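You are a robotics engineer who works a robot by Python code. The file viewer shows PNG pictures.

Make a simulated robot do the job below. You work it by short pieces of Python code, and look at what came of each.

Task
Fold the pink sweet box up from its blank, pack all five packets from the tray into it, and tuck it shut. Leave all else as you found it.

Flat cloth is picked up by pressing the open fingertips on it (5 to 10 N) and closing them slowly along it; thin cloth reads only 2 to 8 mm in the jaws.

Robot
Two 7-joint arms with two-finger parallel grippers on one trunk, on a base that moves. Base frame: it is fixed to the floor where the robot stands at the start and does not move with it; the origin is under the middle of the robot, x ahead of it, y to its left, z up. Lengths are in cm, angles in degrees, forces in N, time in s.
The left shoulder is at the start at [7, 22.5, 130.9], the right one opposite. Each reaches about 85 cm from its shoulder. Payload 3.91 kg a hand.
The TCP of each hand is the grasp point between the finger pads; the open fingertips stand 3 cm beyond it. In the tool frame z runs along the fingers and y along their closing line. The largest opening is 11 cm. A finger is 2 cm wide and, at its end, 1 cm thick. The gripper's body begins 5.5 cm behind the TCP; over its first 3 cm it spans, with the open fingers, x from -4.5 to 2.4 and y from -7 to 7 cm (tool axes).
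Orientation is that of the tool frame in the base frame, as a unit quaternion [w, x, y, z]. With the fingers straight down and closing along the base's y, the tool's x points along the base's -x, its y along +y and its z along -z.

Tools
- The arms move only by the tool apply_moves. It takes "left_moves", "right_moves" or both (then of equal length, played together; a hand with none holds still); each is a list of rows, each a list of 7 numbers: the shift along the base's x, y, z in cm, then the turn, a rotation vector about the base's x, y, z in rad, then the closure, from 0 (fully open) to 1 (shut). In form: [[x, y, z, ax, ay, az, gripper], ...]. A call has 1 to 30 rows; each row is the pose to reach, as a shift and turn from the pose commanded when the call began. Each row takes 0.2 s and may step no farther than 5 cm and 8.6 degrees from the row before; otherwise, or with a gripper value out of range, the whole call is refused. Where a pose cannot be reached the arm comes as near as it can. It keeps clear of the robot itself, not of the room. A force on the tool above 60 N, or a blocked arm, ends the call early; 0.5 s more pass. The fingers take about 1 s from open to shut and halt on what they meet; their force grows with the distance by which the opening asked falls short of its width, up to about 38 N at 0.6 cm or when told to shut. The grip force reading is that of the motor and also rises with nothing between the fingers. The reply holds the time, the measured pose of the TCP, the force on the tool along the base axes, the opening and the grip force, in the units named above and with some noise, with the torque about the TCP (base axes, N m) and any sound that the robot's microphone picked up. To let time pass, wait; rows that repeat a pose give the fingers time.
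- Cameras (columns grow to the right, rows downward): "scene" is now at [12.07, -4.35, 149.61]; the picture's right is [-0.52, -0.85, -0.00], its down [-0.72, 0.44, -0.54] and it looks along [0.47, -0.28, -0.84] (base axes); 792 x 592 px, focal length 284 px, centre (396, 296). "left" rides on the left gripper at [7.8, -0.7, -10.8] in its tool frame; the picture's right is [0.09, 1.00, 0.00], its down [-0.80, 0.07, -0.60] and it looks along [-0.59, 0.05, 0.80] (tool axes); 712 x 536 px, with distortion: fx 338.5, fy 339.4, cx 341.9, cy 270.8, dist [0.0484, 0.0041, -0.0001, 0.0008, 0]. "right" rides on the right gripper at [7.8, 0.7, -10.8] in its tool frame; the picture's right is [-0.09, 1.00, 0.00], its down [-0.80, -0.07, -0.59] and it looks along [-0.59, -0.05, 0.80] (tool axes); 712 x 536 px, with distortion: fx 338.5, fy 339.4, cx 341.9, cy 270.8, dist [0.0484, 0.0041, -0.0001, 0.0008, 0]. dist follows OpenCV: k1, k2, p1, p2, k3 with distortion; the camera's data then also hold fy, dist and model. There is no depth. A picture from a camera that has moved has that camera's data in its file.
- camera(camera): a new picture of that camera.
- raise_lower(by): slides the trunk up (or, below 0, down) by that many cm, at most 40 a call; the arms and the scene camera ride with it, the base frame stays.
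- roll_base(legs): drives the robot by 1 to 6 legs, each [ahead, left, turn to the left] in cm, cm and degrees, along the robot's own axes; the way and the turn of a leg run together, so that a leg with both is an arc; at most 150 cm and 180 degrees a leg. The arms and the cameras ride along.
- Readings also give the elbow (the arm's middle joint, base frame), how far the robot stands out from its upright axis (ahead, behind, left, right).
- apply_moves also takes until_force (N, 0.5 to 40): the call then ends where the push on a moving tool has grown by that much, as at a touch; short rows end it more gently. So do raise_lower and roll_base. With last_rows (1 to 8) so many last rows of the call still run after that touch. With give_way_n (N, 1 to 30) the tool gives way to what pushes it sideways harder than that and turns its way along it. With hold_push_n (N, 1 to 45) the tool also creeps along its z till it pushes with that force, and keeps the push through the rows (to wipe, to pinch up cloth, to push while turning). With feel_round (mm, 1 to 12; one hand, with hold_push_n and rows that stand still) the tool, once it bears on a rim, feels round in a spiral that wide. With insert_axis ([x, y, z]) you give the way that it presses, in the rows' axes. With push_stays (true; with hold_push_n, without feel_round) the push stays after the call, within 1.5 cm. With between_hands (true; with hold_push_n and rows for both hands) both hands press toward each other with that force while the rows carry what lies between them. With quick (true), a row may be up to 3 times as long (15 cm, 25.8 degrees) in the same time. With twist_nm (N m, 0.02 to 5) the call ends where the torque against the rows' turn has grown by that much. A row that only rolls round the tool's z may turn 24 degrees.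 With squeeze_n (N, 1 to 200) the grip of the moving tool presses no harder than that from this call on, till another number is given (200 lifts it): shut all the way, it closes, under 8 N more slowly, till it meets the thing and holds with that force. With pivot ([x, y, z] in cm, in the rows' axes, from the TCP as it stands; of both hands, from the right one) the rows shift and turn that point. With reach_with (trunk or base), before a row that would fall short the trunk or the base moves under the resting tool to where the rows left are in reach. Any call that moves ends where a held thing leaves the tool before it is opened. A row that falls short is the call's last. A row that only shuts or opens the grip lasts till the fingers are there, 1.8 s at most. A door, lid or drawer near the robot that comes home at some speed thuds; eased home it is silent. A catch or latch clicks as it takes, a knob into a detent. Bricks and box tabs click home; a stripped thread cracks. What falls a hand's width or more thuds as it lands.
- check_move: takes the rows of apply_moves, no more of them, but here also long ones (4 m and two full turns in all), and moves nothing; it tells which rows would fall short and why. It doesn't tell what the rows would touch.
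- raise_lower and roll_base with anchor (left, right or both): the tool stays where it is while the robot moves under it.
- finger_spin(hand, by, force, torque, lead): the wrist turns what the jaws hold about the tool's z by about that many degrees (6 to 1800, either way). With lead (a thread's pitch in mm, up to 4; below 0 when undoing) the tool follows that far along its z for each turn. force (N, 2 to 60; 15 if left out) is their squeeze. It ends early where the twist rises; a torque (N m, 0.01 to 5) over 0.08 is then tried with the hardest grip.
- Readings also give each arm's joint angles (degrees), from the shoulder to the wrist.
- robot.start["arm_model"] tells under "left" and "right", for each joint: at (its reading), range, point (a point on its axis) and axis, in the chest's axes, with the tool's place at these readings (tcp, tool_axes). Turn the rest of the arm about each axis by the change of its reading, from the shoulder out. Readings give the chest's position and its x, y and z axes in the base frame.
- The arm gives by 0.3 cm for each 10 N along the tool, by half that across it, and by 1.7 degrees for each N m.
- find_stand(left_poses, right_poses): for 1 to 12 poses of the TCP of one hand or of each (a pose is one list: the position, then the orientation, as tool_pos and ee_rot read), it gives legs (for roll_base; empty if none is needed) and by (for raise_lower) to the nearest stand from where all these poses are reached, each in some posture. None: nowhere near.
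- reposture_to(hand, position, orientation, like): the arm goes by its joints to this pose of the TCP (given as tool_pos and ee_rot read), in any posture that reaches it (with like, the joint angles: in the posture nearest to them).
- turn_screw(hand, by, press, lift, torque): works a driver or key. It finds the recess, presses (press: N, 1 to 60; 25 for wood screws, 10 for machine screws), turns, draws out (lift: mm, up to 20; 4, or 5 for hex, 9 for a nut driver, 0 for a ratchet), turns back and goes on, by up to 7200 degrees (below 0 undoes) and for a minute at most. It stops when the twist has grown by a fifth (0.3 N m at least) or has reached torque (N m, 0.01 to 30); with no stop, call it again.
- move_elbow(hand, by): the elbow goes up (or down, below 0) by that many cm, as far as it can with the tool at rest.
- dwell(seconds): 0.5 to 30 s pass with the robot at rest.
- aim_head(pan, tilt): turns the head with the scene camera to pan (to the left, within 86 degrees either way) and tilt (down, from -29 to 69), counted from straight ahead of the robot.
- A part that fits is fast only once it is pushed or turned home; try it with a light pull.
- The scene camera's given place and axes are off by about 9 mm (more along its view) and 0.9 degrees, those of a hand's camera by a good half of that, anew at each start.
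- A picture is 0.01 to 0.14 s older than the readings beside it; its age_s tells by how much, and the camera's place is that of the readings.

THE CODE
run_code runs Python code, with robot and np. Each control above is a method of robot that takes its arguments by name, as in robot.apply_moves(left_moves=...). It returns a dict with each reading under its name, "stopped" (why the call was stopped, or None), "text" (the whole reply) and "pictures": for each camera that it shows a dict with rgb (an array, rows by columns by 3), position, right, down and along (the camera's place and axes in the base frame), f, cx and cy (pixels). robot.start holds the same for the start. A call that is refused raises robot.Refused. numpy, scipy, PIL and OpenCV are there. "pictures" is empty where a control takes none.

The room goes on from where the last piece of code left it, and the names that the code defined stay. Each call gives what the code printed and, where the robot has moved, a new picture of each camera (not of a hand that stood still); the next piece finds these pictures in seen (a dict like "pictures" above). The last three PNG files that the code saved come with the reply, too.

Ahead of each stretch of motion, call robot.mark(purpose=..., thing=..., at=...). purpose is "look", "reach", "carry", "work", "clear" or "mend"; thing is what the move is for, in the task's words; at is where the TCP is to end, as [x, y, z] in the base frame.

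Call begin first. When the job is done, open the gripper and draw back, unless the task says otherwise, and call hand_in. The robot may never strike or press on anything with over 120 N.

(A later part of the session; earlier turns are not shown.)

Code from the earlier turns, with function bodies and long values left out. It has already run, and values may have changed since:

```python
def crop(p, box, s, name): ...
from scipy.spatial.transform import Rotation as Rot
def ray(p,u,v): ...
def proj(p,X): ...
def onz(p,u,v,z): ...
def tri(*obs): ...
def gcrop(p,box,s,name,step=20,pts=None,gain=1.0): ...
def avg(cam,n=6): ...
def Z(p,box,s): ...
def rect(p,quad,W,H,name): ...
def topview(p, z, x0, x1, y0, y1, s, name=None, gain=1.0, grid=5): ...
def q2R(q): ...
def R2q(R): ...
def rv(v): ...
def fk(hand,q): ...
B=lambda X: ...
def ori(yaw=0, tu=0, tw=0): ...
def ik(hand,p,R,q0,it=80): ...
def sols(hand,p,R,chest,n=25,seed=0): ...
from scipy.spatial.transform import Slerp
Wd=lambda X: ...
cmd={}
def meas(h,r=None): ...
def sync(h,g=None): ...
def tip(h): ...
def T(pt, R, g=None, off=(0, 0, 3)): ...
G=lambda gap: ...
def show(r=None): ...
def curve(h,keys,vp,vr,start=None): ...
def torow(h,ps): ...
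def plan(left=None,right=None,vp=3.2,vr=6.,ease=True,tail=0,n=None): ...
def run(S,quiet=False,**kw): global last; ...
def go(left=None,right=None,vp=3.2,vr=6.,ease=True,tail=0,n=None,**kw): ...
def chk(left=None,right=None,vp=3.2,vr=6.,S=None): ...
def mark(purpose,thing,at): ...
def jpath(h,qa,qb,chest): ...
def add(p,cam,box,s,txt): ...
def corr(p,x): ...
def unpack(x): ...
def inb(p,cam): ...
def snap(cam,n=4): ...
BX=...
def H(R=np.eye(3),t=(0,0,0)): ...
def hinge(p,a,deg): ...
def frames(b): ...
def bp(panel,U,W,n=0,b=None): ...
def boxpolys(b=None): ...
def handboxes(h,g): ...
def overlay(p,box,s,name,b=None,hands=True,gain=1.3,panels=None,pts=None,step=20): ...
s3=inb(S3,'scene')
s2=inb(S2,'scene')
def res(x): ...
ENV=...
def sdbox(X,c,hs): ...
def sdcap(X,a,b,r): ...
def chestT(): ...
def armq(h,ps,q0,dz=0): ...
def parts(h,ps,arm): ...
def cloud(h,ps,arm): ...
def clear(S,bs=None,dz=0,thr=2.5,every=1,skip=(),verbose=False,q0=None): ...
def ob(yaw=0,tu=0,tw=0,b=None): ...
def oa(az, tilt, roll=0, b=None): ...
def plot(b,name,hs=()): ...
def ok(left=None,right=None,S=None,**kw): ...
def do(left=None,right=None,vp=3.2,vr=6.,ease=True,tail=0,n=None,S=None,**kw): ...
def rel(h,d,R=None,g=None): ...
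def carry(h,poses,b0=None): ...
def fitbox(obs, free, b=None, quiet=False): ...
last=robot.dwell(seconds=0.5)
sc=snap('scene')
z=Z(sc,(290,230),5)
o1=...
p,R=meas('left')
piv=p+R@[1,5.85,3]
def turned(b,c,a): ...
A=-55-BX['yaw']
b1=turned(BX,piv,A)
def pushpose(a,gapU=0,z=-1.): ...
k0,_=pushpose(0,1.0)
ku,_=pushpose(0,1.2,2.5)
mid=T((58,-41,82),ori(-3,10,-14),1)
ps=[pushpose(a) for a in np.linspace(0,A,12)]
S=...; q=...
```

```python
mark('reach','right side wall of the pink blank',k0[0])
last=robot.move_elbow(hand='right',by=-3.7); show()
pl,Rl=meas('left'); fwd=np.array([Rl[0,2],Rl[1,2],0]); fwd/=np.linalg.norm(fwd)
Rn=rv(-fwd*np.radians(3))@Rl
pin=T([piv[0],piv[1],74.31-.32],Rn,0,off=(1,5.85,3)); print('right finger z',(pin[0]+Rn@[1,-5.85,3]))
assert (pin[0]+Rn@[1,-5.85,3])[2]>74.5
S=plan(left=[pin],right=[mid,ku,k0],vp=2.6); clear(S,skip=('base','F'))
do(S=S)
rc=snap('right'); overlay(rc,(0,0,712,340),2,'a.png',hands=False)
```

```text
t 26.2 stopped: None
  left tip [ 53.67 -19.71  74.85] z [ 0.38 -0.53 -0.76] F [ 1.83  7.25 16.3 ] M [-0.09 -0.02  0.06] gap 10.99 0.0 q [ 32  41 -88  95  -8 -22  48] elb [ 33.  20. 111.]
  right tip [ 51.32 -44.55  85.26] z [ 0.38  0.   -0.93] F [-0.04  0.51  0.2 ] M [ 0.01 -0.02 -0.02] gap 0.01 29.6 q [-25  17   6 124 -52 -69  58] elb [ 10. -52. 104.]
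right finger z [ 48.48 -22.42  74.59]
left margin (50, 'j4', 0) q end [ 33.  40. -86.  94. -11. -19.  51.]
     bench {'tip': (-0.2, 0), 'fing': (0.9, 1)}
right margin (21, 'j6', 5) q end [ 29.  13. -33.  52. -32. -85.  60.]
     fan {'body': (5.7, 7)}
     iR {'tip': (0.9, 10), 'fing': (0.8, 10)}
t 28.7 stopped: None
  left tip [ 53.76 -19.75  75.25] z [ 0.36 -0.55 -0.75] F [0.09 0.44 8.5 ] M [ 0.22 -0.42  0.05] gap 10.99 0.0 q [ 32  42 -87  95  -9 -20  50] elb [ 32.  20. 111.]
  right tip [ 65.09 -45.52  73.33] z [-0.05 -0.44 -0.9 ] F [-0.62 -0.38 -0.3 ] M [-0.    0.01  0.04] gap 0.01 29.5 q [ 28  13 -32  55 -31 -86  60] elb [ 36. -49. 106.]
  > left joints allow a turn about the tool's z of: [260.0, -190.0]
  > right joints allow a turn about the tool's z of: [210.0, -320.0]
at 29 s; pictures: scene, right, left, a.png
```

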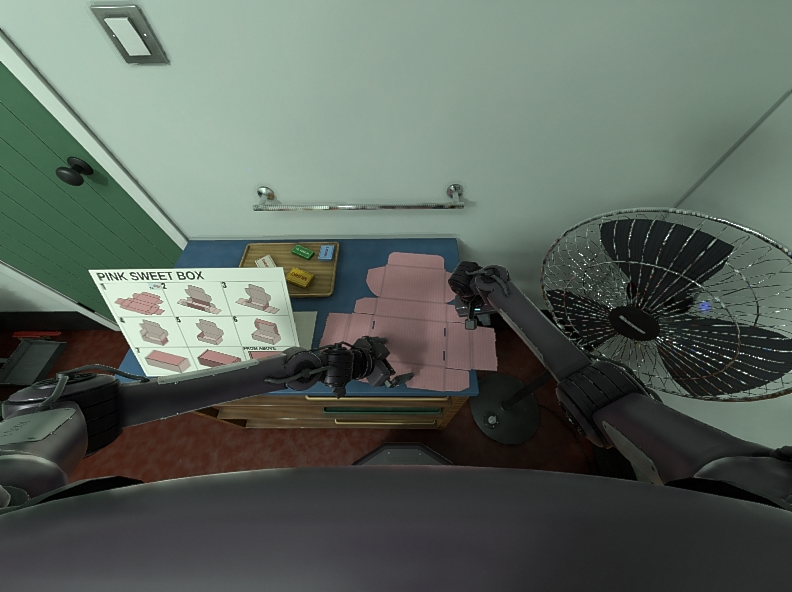

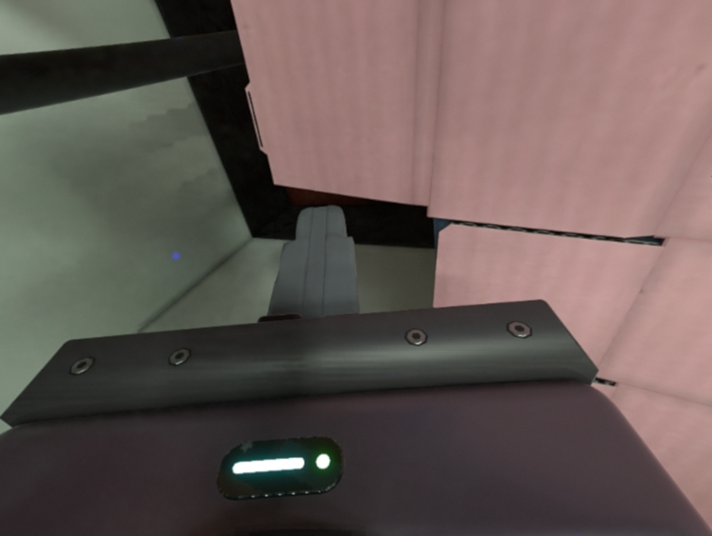

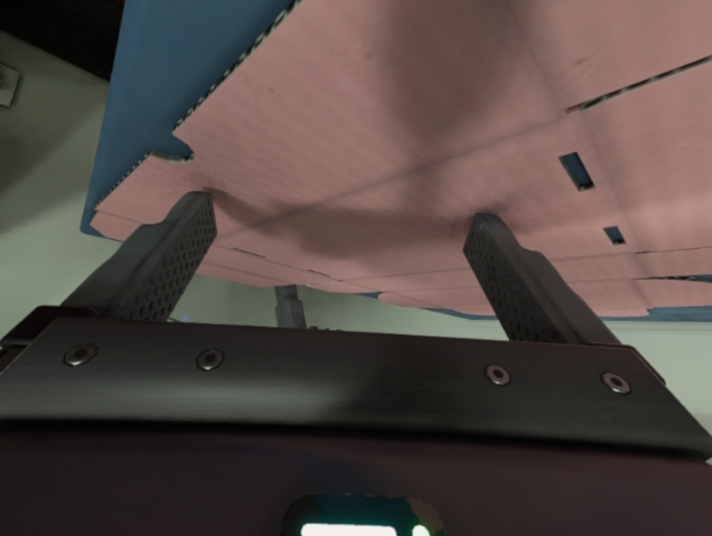

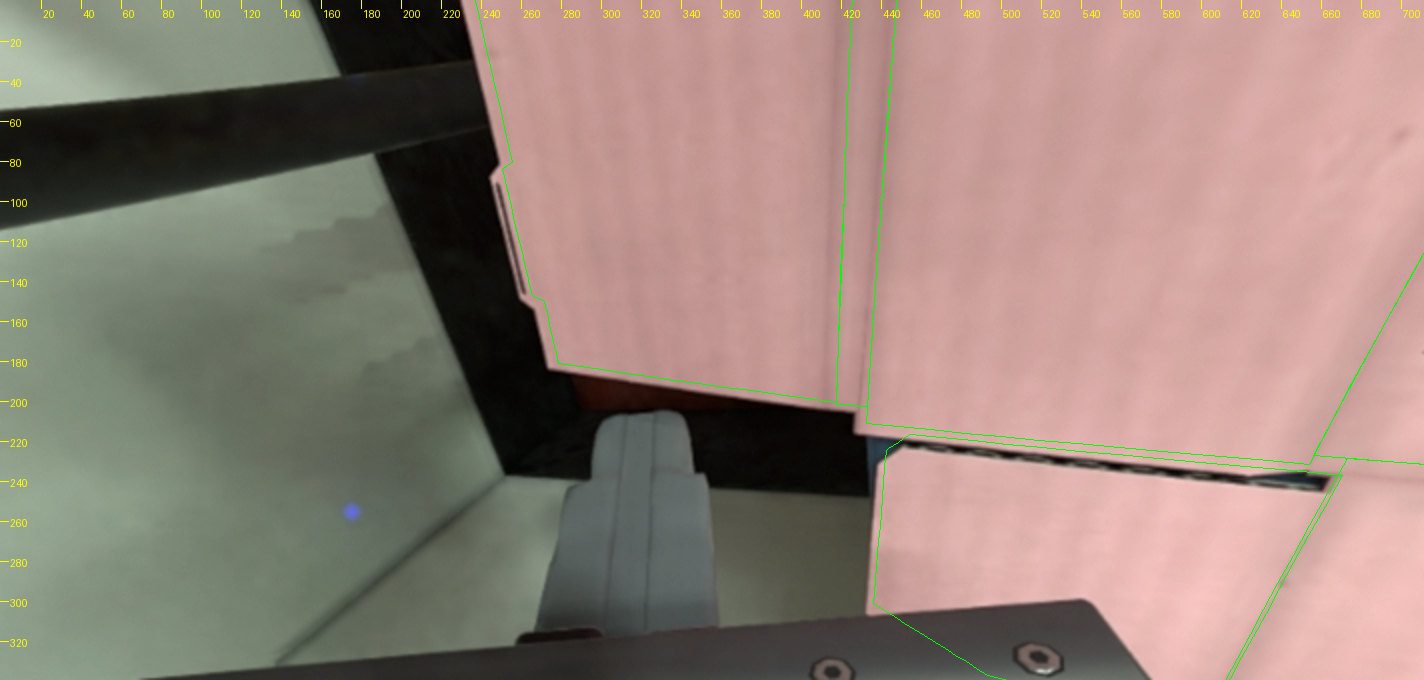

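```python
ps=[pushpose(a,0,-1.3) for a in np.linspace(0,A,12)]
mark('work','pink blank, turning it over the bench corner',ps[-1][0][0])
do(right=[x[0] for x in ps],vp=1.3,tail=1)
BX.update(ps[-1][1])
sc=snap('scene'); lc=snap('left'); rc=snap('right')
overlay(sc,(290,230,560,440),5,'a.png',hands=False); overlay(lc,(0,0,712,340),2,'b.png',hands=False); overlay(rc,(0,0,712,340),2,'c.png',hands=False)
```

```text
t 34.7 stopped: None
  left tip [ 53.59 -19.64  75.03] z [ 0.36 -0.55 -0.75] F [-2.68  1.44  9.9 ] M [ 0.31 -0.45  0.18] gap 10.99 0.1 q [ 32  42 -86  95 -10 -20  50] elb [ 32.  20. 111.]
  right tip [ 39.58 -40.03  73.09] z [-0. -0. -1.] F [-0.51 -0.04 -0.4 ] M [ 0.   -0.01  0.02] gap 0.01 29.1 q [-32  10  -6 111 -24 -77  89] elb [  6. -48. 104.]
  > right joints allow a turn about the tool's z of: [150.0, -360.0]
at 35 s; pictures: scene, right, a.png, b.png, c.png
```

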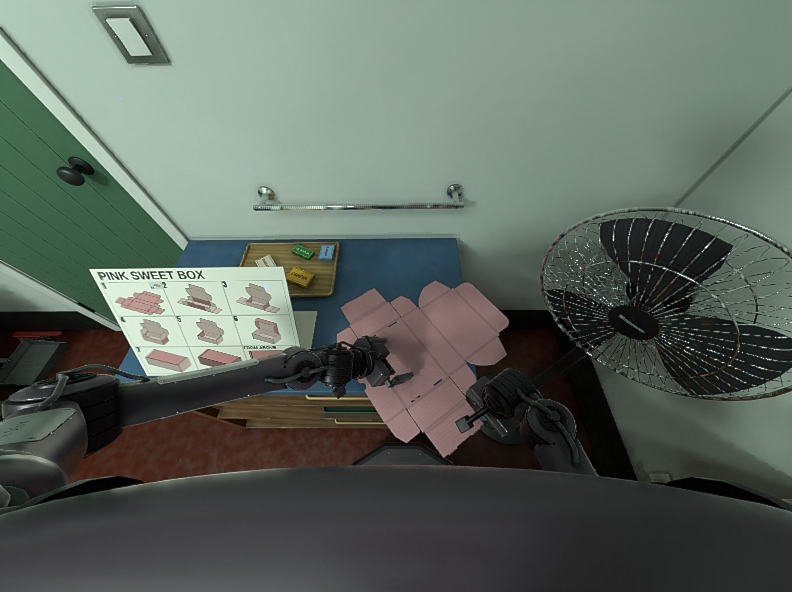

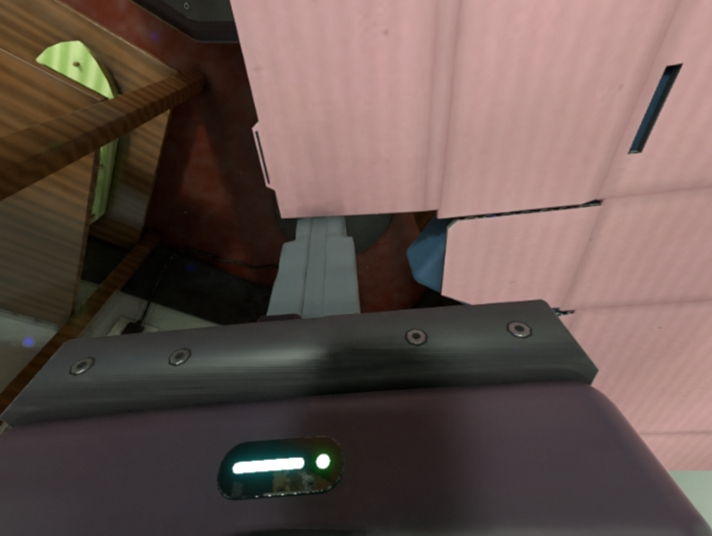

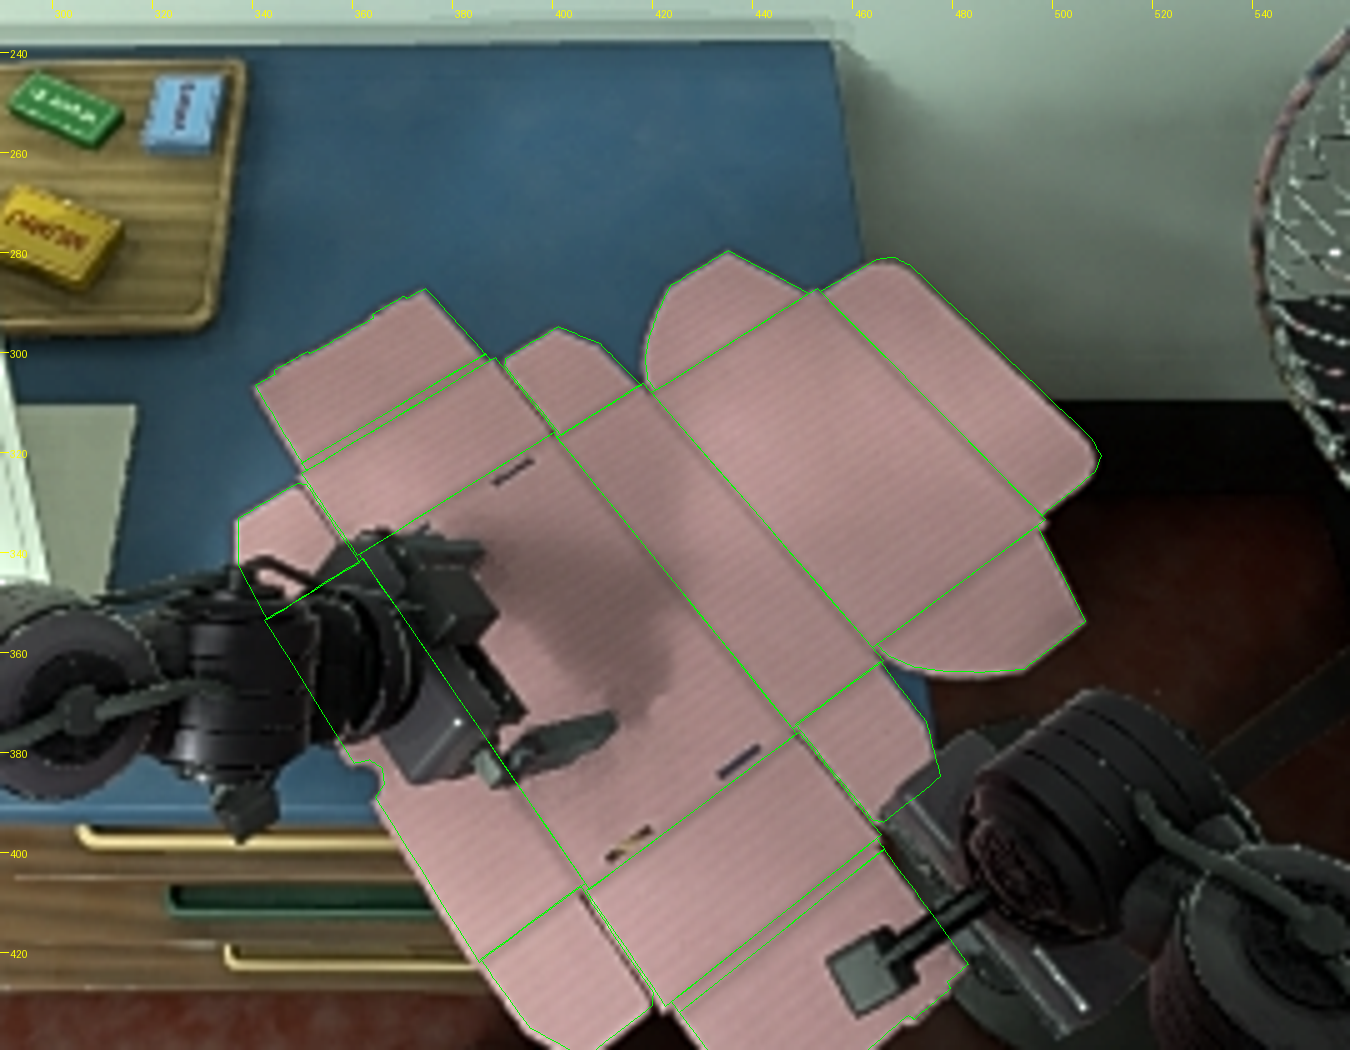

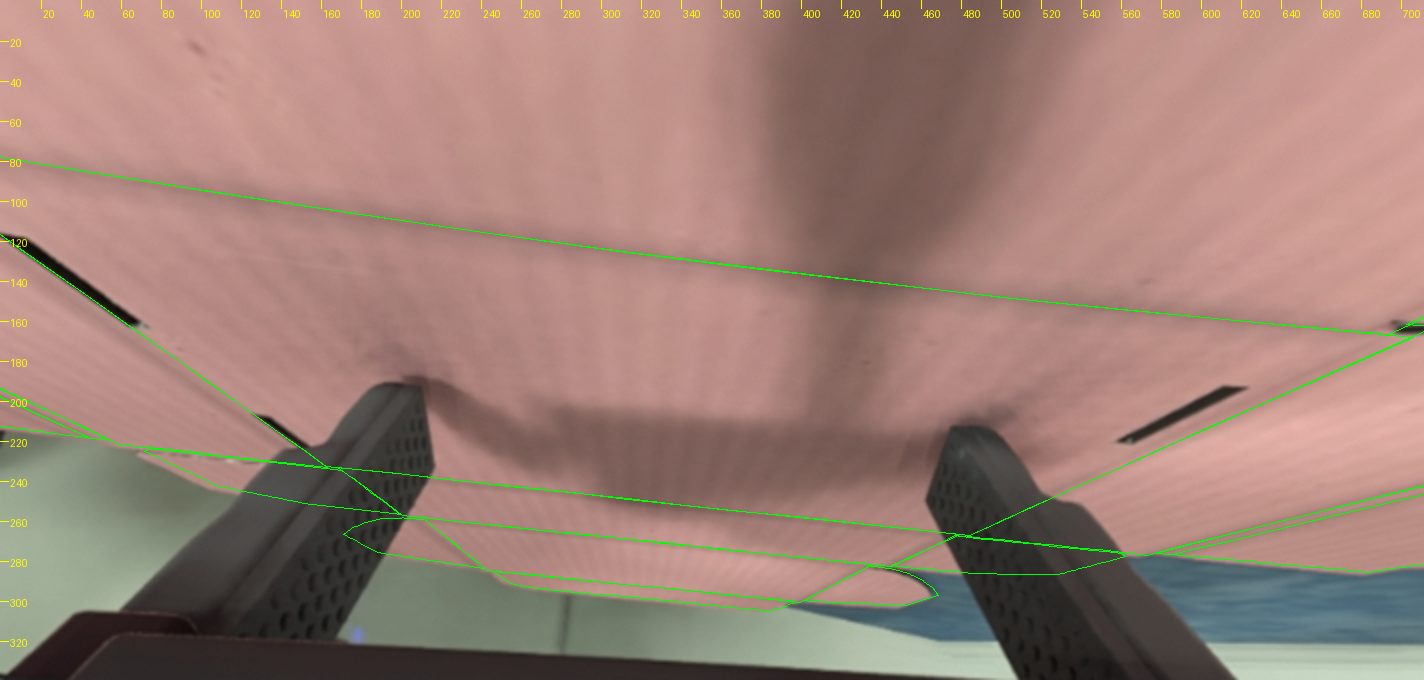

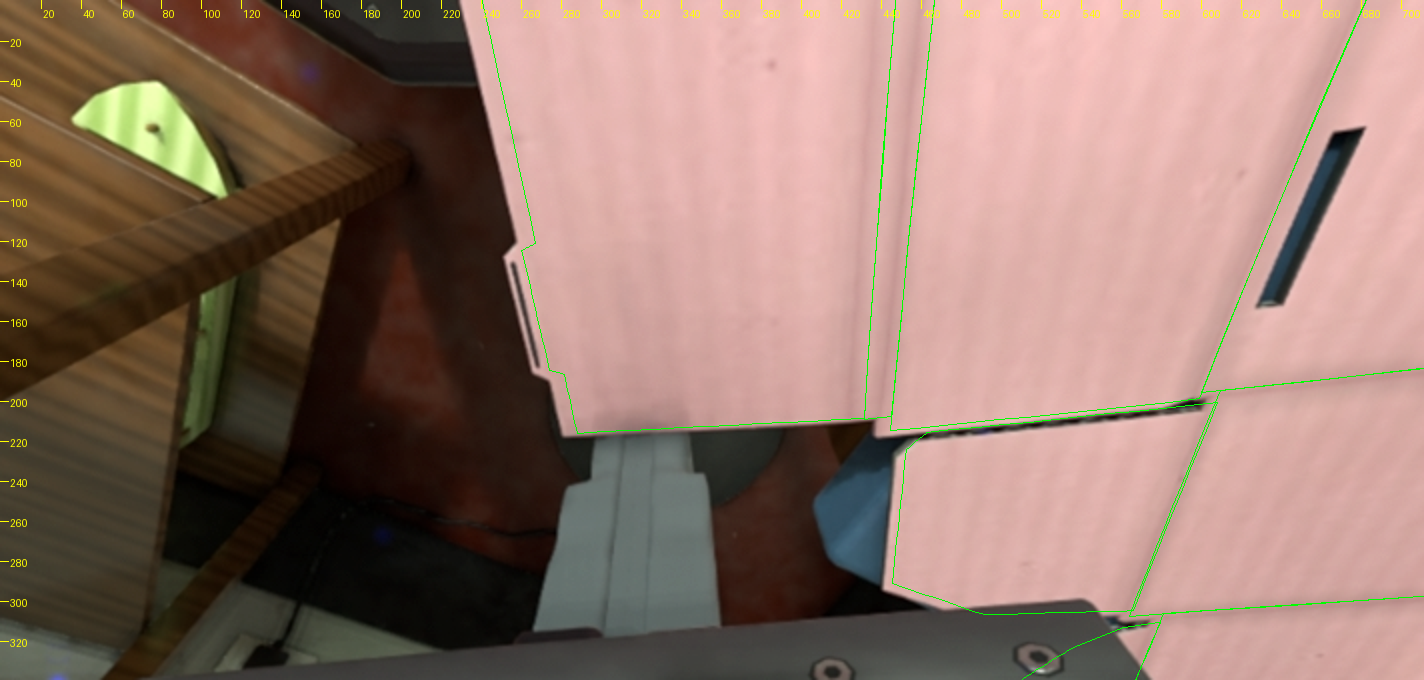

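```python
ZC=74.30; ZT=74.13; BX['z']=74.22
ENV['bench'][:,2]=ZT
ENV['benchside']=np.array([[u,w,z] for z in (70,72) for u,w in [(45,w) for w in np.arange(-40,30,1.)]+[(u,-40) for u in np.arange(45,98,1.)]]+[[u,w,z] for z in np.arange(55,70,2.) for u,w in [(45.5,w) for w in np.arange(-39,30,1.5)]+[(u,-39) for u in np.arange(46,98,1.5)]])
def holdpose(U,W,R,g,depth,off=(1,0,3),b=None):
    p=bp('base',U,W,0,b); p[2]=ZC-depth; return T(p,R,g,off=off)
Rh=oa(0,44)
hk=[holdpose(-2.6,.6,Slerp([0,1],Rot.from_matrix([cmd['left'][1],Rh]))(.6).as_matrix(),0,-.4),holdpose(-4.3,.6,Rh,0,-.3),holdpose(-4.3,.6,Rh,0,.55)]
def backpose(th,W=-9.2,n=-1.15):
    b=dict(BX,K=th); I=lambda v:np.interp(th,[0,30,60,90,135],v)
    R=oa(I([84,88,95,92,90]),I([86,84,78,72,60])); return T(bp('K',6.65+I([13.5,12,10.8,10,10]),W,n,b),R,1),b
p0,_=backpose(0,n=-2.3); pa=(p0[0]-p0[1][:,2]*8,p0[1],1)
Rm=Slerp([0,1],Rot.from_matrix([cmd['right'][1],p0[1]]))
rk=[T(bp('base',9.5,-23.5,-.6),Rm(.04).as_matrix(),1),T(bp('base',15,-23,-.5),Rm(.5).as_matrix(),1),pa,p0]
S=plan(left=hk,right=rk); q=clear(S,skip=('base',)); print(ok(S=S))
ps=[backpose(t) for t in np.arange(0,136,9)]
clear({'right':[x[0] for x in ps],'left':[hk[-1]]*len(ps)},[x[1] for x in ps],q0=q,skip=('base',))
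print(ok(right=rk+[x[0] for x in ps]))
```

```text
left margin (47, 'j4', 14) q end [ 30.  44. -88.  95.  -2. -17.  45.]
     bench {'tip': (-0.2, 24), 'cam': (2.0, 24), 'fing': (0.9, 24)}
right margin (24, 'j1', 9) q end [ -3.  26. -42.  48.  24.  51.  38.]
     bench {'body': (1.0, 24)}
     benchside {'body': (1.0, 24)}
     dR {'tip': (0.9, 22), 'fing': (0.8, 24), 'body': (2.2, 24)}
     eKR {'body': (1.0, 24)}
True
right margin (31, 'j4', 14) q end [-19.  47. -54. 113.  22. -10.  20.]
     bench {'body': (0.9, 1)}
     benchside {'body': (1.1, 0)}
     dR {'tip': (-0.2, 6), 'fing': (-0.7, 6), 'body': (0.7, 12)}
     eKR {'body': (0.8, 2)}
     lid {'tip': (-0.2, 4), 'fing': (0.8, 12)}
left margin (49, 'j4', 15) q end [ 30.  44. -88.  95.  -2. -17.  45.]
     bench {'tip': (-0.2, 15), 'fing': (0.9, 15), 'cam': (2.0, 15)}
     lid {'body': (2.4, 15), 'body2': (2.4, 15)}
     tuck {'body': (2.4, 15), 'body2': (2.3, 15), 'j6': (2.4, 15)}
True
at 35 s; pictures: scene
```

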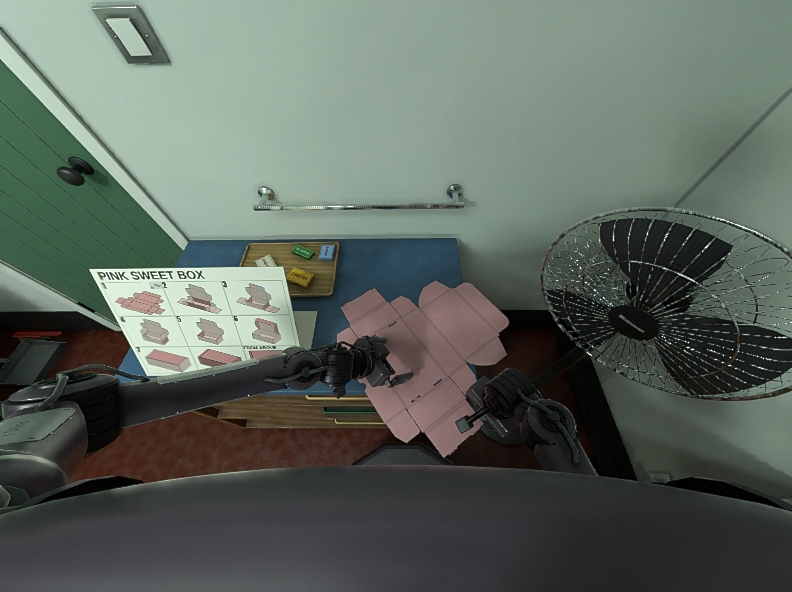

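```python
def backpose(th,W=-9.4,n=-1.2):
    b=dict(BX,K=th); I=lambda v:np.interp(th,[0,30,60,90,135],v)
    R=oa(I([85,88,95,92,90]),I([86,84,79,74,62])); return T(bp('K',6.65+I([14.8,13.2,11,10,10]),W,n,b),R,1),b
p0,_=backpose(0,n=-2.2); pa=(p0[0]-p0[1][:,2]*8,p0[1],1)
Rm=Slerp([0,1],Rot.from_matrix([cmd['right'][1],p0[1]]))
rk=[T(bp('base',9.5,-23.5,-.6),Rm(.04).as_matrix(),1),T(bp('base',15.5,-23,-.5),Rm(.5).as_matrix(),1),pa,p0]
S=plan(left=hk,right=rk); q=clear(S,skip=('base',))
mark('reach','lid and back wall of the pink blank',p0[0])
do(S=S)
rc=snap('right'); overlay(rc,(0,0,712,340),2,'a.png',hands=False)
```

```text
left margin (47, 'j4', 14) q end [ 30.  44. -88.  95.  -2. -17.  45.]
     bench {'tip': (-0.2, 24), 'cam': (2.0, 24), 'fing': (0.9, 24)}
right margin (24, 'j1', 10) q end [ -2.  27. -41.  46.  21.  53.  38.]
     bench {'body': (2.3, 24)}
     benchside {'body': (2.4, 24)}
     dR {'tip': (0.9, 22), 'fing': (0.7, 24), 'body': (2.3, 24)}
     eKR {'body': (2.4, 24)}
t 40.1 stopped: stopped in row 22 (right hand): the arm was blocked (forearm on something outside); the commanded pose is now the measured one
  left tip [ 52.46 -17.88  75.17] z [ 0.4  -0.57 -0.72] F [ 0.8   0.12 -0.6 ] M [-0.04 -0.02 -0.02] gap 11.0 0.0 q [ 29  46 -88  98  -3 -17  45] elb [ 31.  22. 111.]
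  right tip [ 50.81 -48.44  73.95] z [ 0.89  0.44 -0.13] F [ 0.95 -0.05  0.  ] M [-0.01  0.02 -0.01] gap 0.01 29.4 q [-21  37 -34  67  26  47  41] elb [ 13. -61. 107.]
  > left joints allow a turn about the tool's z of: [250.0, -190.0]
  > right joints allow a turn about the tool's z of: [210.0, -260.0]
  > the right forearm leant on something, up to 28 N
  > stops so far: 1
  > stopped in row 22 (right hand): the arm was blocked (forearm on something outside); the commanded pose is now the measured one
at 40 s; pictures: scene, right, left, a.png
```

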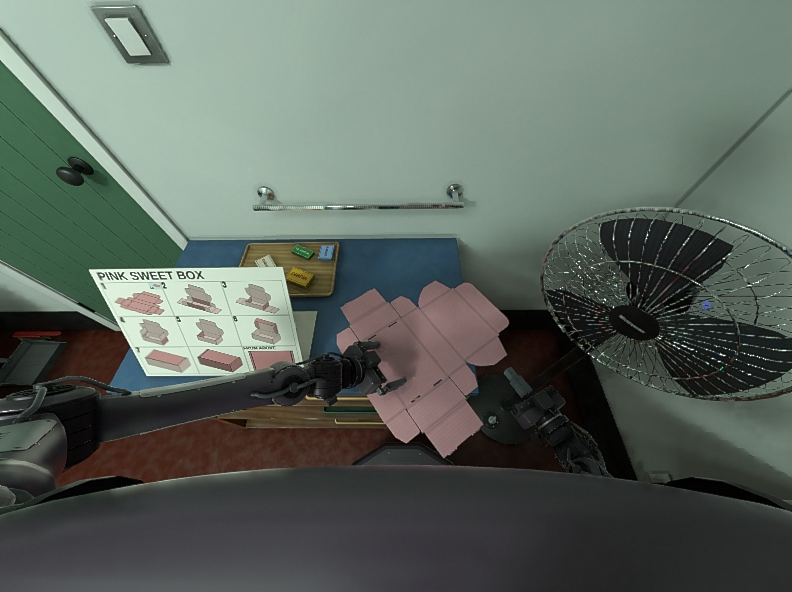

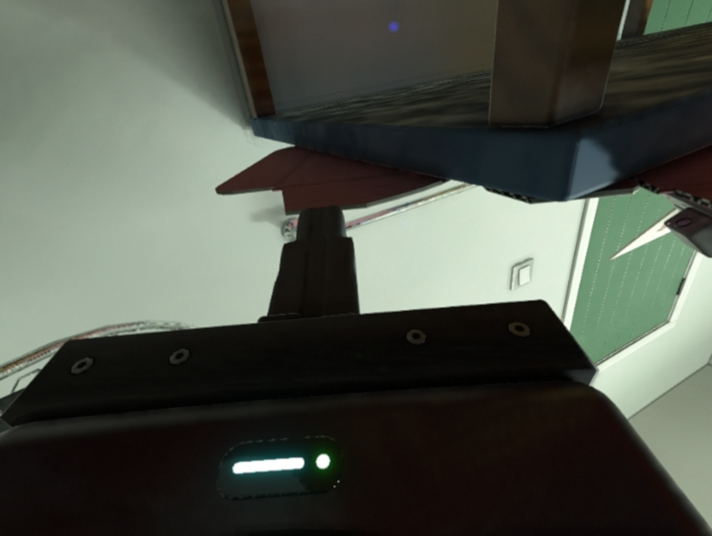

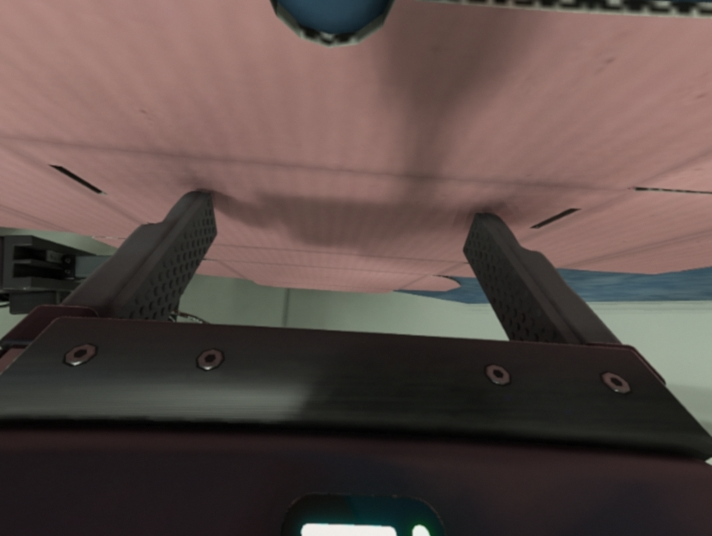

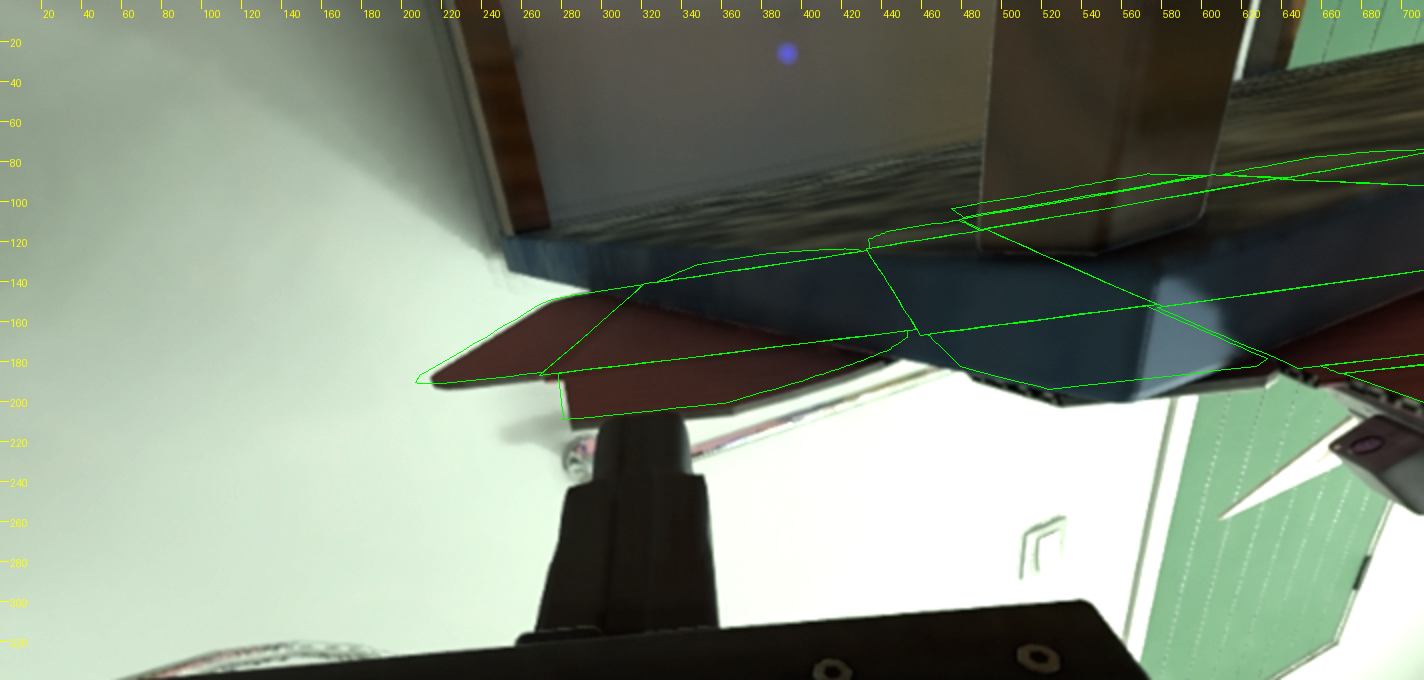

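```python
q,e,pts,ax=armq('right',cmd['right'],last['right_joint angles']); print(pts)
print(last['text'])
mark('look','what the right forearm touched',cmd['right'][0])
last=robot.aim_head(pan=-70,tilt=60)
sc=snap('scene',8); overlay(sc,(0,0,792,592),1.9,'a.png',hands=False,gain=2,pts=pts)
```

```text
[[ 19.98 -35.92 130.73]
 [ 20.   -42.92 130.74]
 [ 17.49 -48.38 124.05]
 [ 12.94 -60.24 107.2 ]
 [ 25.77 -57.17  81.86]
 [ 31.31 -58.2   76.9 ]
 [ 36.18 -55.76  76.16]]
clock: 40.1
left_tool_pos: [45.09, -29.29, 77.33]
left_ee_rot: [0.304, 0.534, 0.758, -0.217]
left_contact_force: [0.8, -0.1, -0.6]
left_wrist_torque: [-0.04, -0.01, -0.02]
left_finger_gap: 11.0
left_grasp_force: 0.0
left_joint angles: [29.3, 45.5, -87.7, 97.6, -2.9, -17.4, 45.0]
left_elbow: [35.88, 12.92, 111.07]
right_tool_pos: [33.1, -60.83, 74.35]
right_ee_rot: [0.653, -0.054, 0.751, 0.08]
right_contact_force: [0.9, -0.3, 0.0]
right_wrist_torque: [0.0, 0.02, -0.01]
right_finger_gap: 0.01
right_grasp_force: 29.4
right_joint angles: [-21.0, 37.3, -34.1, 66.7, 25.6, 46.6, 40.8]
right_elbow: [-3.88, -61.97, 107.32]
left joints allow a turn about the tool's z of: [250.0, -190.0]
right joints allow a turn about the tool's z of: [210.0, -260.0]
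the right forearm leant on something, up to 28 N
trunk travel left (down, up): [-80.3, 13.7]
robot x, y, heading: [7.37, -23.33, -15.4]
stands out: [45.1, 26.5, 49.3, 47.6]
chest position: [7.35, -23.55, 130.67]
chest axes: [[0.9641, -0.2655, -0.0018], [0.2655, 0.9641, 0.0003], [0.0017, -0.0008, 1.0]]
head pan, tilt: [0.0, 57.0]
stops so far: 1
stopped in row 22 (right hand): the arm was blocked (forearm on something outside); the commanded pose is now the measured one
at 42 s; pictures: scene, a.png
```

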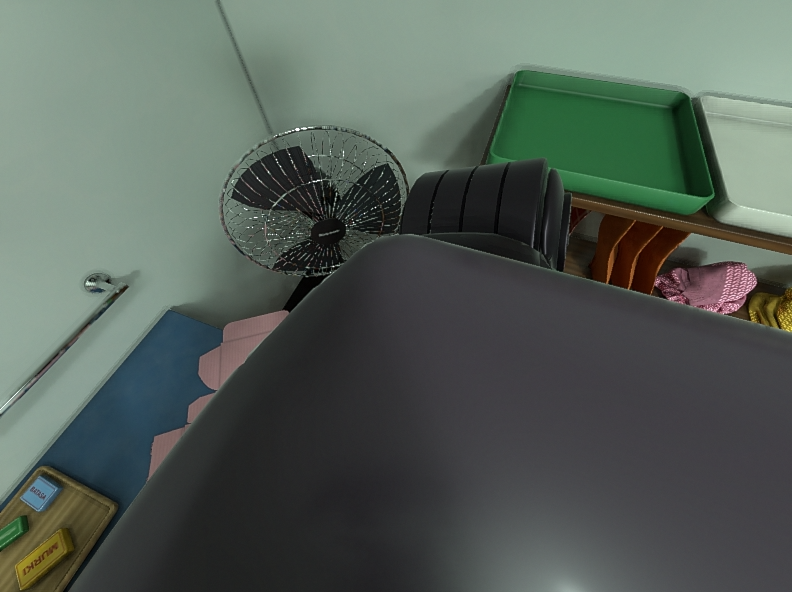

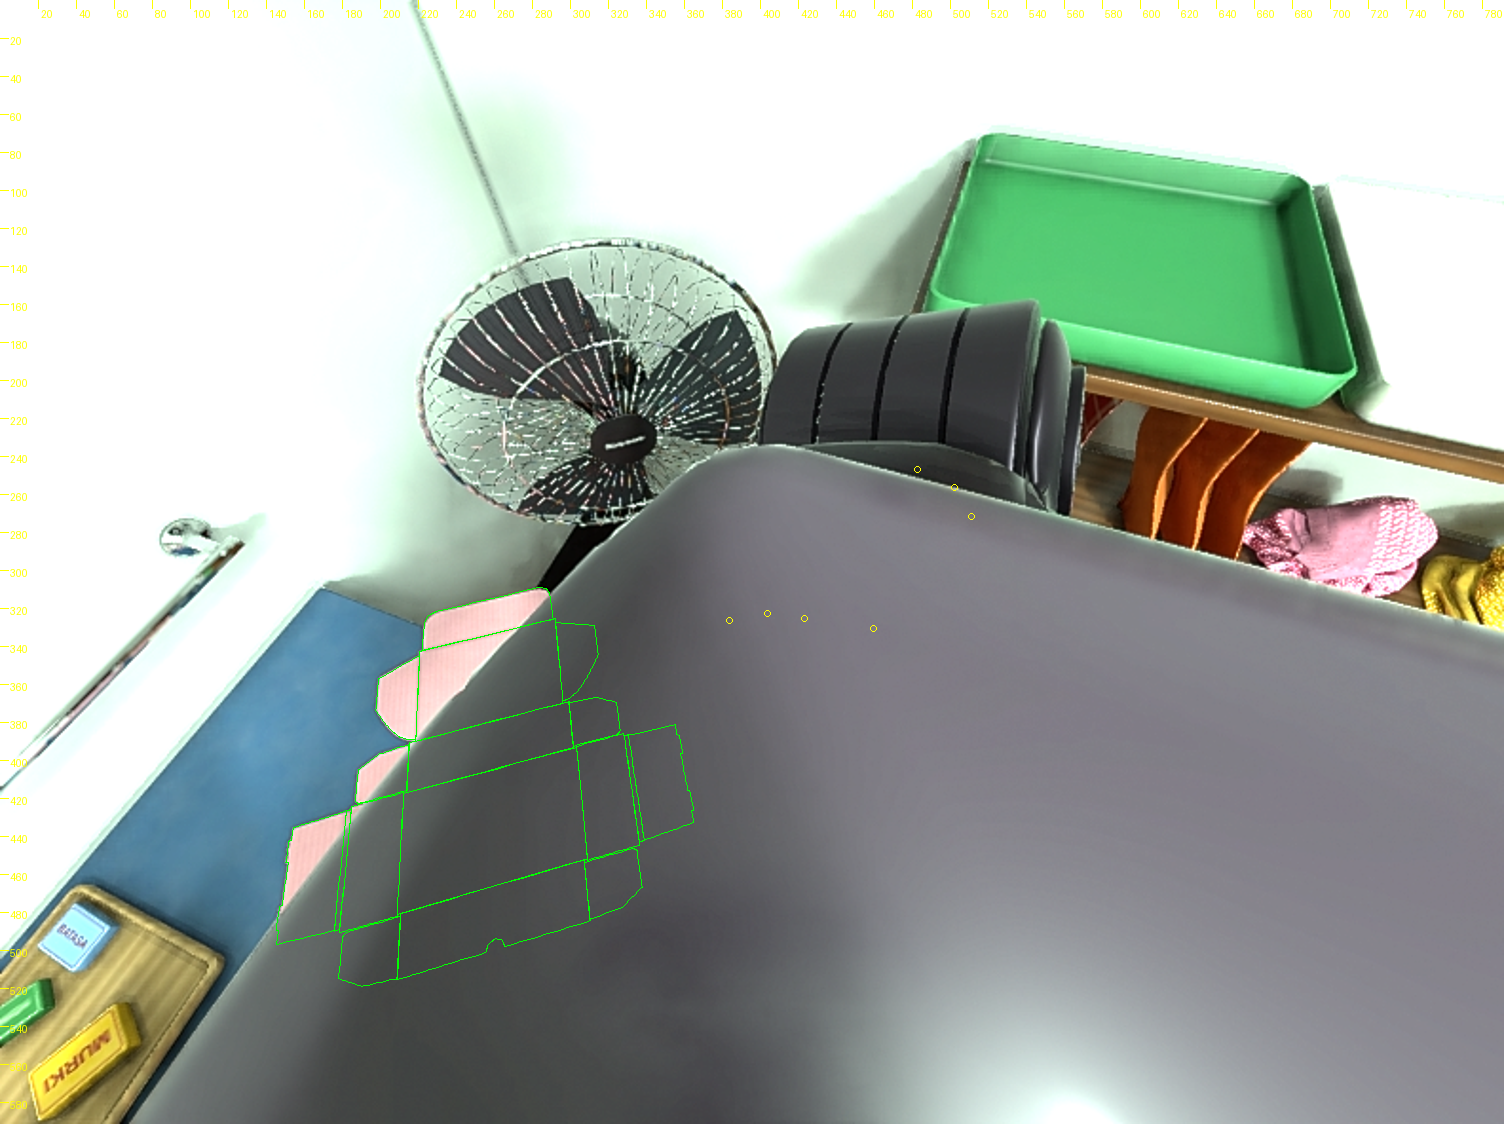

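```python
S4=sc
def line2d(p,uv): o,d=ray(p,*uv); return o[:2],d[:2]/np.linalg.norm(d[:2])
L=[line2d(S4,(245,72)),line2d(s2,(622,101)),line2d(s3,(740,140))]
Am=sum(np.eye(2)-np.outer(d,d) for o,d in L); bm=sum((np.eye(2)-np.outer(d,d))@o for o,d in L); cn=np.linalg.solve(Am,bm); print('corner',cn)
def onw(p,u,v,w): o,d=ray(p,u,v); return o+d*(w-o[1])/d[1]
for w in(cn[1],cn[1]+2,cn[1]+4):
    c=onw(S4,510,82,w); print(w,'back corner',c,'front',onz(S4,571,193,c[2]),onz(S4,790,240,c[2]),'side',onz(S4,482,162,c[2]),'tray rim',onz(S4,490,153,c[2]+5),onz(S4,714,195,c[2]+5))
gcrop(S4,(460,50,792,340),4,'a.png',20,gain=1.4)
```

```text
corner [  99.69 -107.58]
-107.58289717253464 back corner [  22.84 -107.58  114.21] front [  7.52 -73.7  114.21] [-22.75 -73.58 114.21] side [ 23.   -77.   114.21] tray rim [ 21.97 -72.2  119.21] [ -8.82 -72.67 119.21]
-105.58289717253464 back corner [  22.8  -105.58  115.04] front [  7.86 -72.56 115.04] [-21.65 -72.43 115.04] side [ 22.95 -75.77 115.04] tray rim [ 21.94 -70.89 120.04] [ -7.93 -71.35 120.04]
-103.58289717253464 back corner [  22.75 -103.58  115.87] front [  8.2  -71.41 115.87] [-20.55 -71.29 115.87] side [ 22.9  -74.54 115.87] tray rim [ 21.91 -69.58 120.87] [ -7.04 -70.03 120.87]
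at 42 s; pictures: a.png
```

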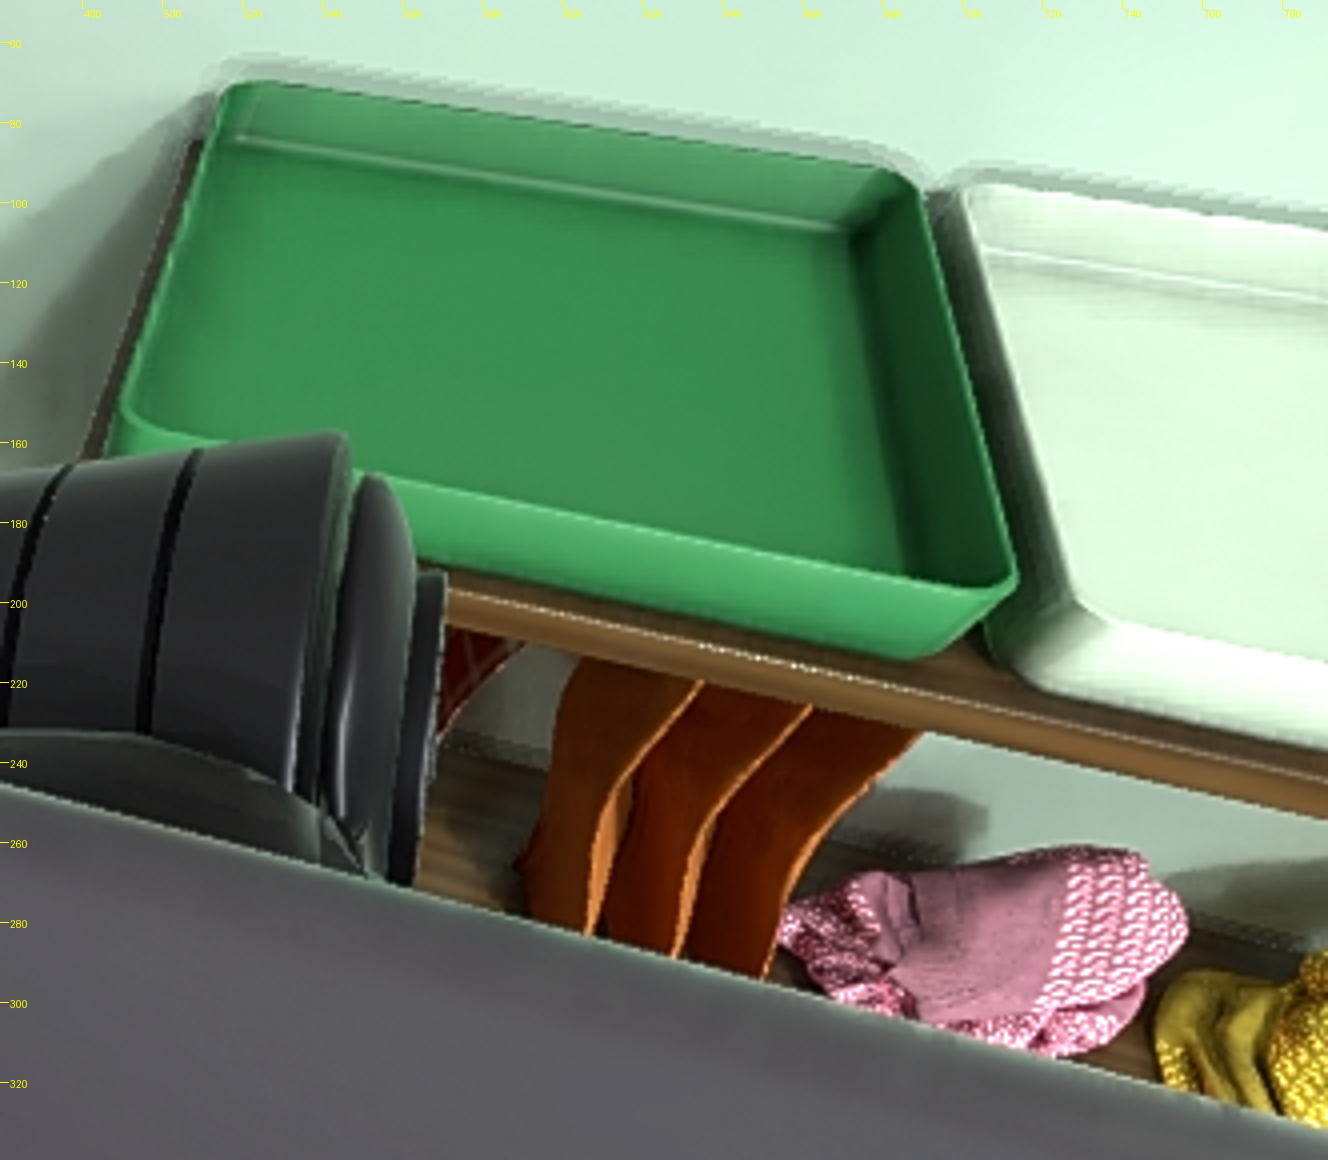

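```python
ENV['shelf']=np.array([[u,-67.5,z] for u in np.arange(-20,23.6,1.5) for z in np.arange(55,122,1.5)]+[[23.5,w,z] for w in np.arange(-100,-67,1.5) for z in np.arange(55,122,1.5)])
q=np.array([-32,10,-6,111,-24,-77,89.])
for i,ps_ in enumerate(S['right']):
    q,e,pts,ax=armq('right',ps_,q)
    if i%2 or i>18: print(i+1,q.round(),pts[3].round(),pts[4].round(),(ps_[0]+3*ps_[1][:,2]).round(1))
mark('look','room on the left of the left arm',cmd['left'][0])
last=robot.aim_head(pan=65,tilt=55)
S5=snap('scene',4); gcrop(S5,(0,0,792,592),1.5,'a.png',40,gain=1.3)
last=robot.aim_head(pan=0,tilt=57)
```

```text
2 [-35.  15.  -4. 113. -24. -70.  87.] [  5. -51. 106.] [ 32. -47.  98.] [ 40.5 -43.   73.6]
4 [-37.  26.  -9. 115. -16. -60.  85.] [  5. -56. 108.] [ 31. -48.  98.] [ 41.2 -44.3  73.6]
6 [-39.  35. -15. 115.  -3. -50.  80.] [  6. -60. 110.] [ 28. -48.  97.] [ 41.9 -45.4  73.6]
8 [-41.  40. -20. 113.  10. -38.  71.] [  6. -62. 112.] [ 26. -49.  96.] [ 42.6 -46.2  73.7]
10 [-43.  43. -24. 110.  18. -24.  63.] [  6. -63. 113.] [ 23. -49.  95.] [ 43.4 -46.7  73.7]
12 [-42.  43. -26. 104.  23.  -9.  57.] [  6. -63. 113.] [ 22. -51.  92.] [ 44.5 -47.3  73.7]
14 [-39.  43. -29.  95.  26.   7.  52.] [  7. -63. 112.] [ 21. -52.  89.] [ 45.7 -47.8  73.6]
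16 [-33.  41. -31.  85.  27.  23.  48.] [  9. -62. 110.] [ 22. -54.  86.] [ 47.2 -48.2  73.2]
18 [-26.  38. -33.  73.  27.  37.  45.] [ 11. -61. 108.] [ 23. -56.  83.] [ 48.9 -48.3  72.9]
20 [-18.  35. -36.  61.  26.  50.  42.] [ 14. -59. 106.] [ 26. -57.  81.] [ 50.7 -48.3  72.7]
21 [-14.  33. -37.  55.  26.  56.  40.] [ 15. -58. 105.] [ 27. -57.  79.] [ 51.6 -48.2  72.6]
22 [-12.  32. -37.  52.  25.  57.  40.] [ 16. -58. 105.] [ 28. -57.  79.] [ 52.8 -47.8  72.4]
23 [ -9.  31. -38.  51.  24.  55.  39.] [ 18. -57. 104.] [ 30. -56.  79.] [ 54.6 -46.8  72.3]
24 [ -6.  29. -40.  49.  22.  54.  38.] [ 19. -57. 104.] [ 32. -55.  79.] [ 56.6 -45.5  72.1]
25 [ -3.  28. -41.  47.  21.  53.  38.] [ 20. -56. 104.] [ 34. -54.  79.] [ 58.7 -44.2  72. ]
at 46 s; pictures: scene, a.png
```

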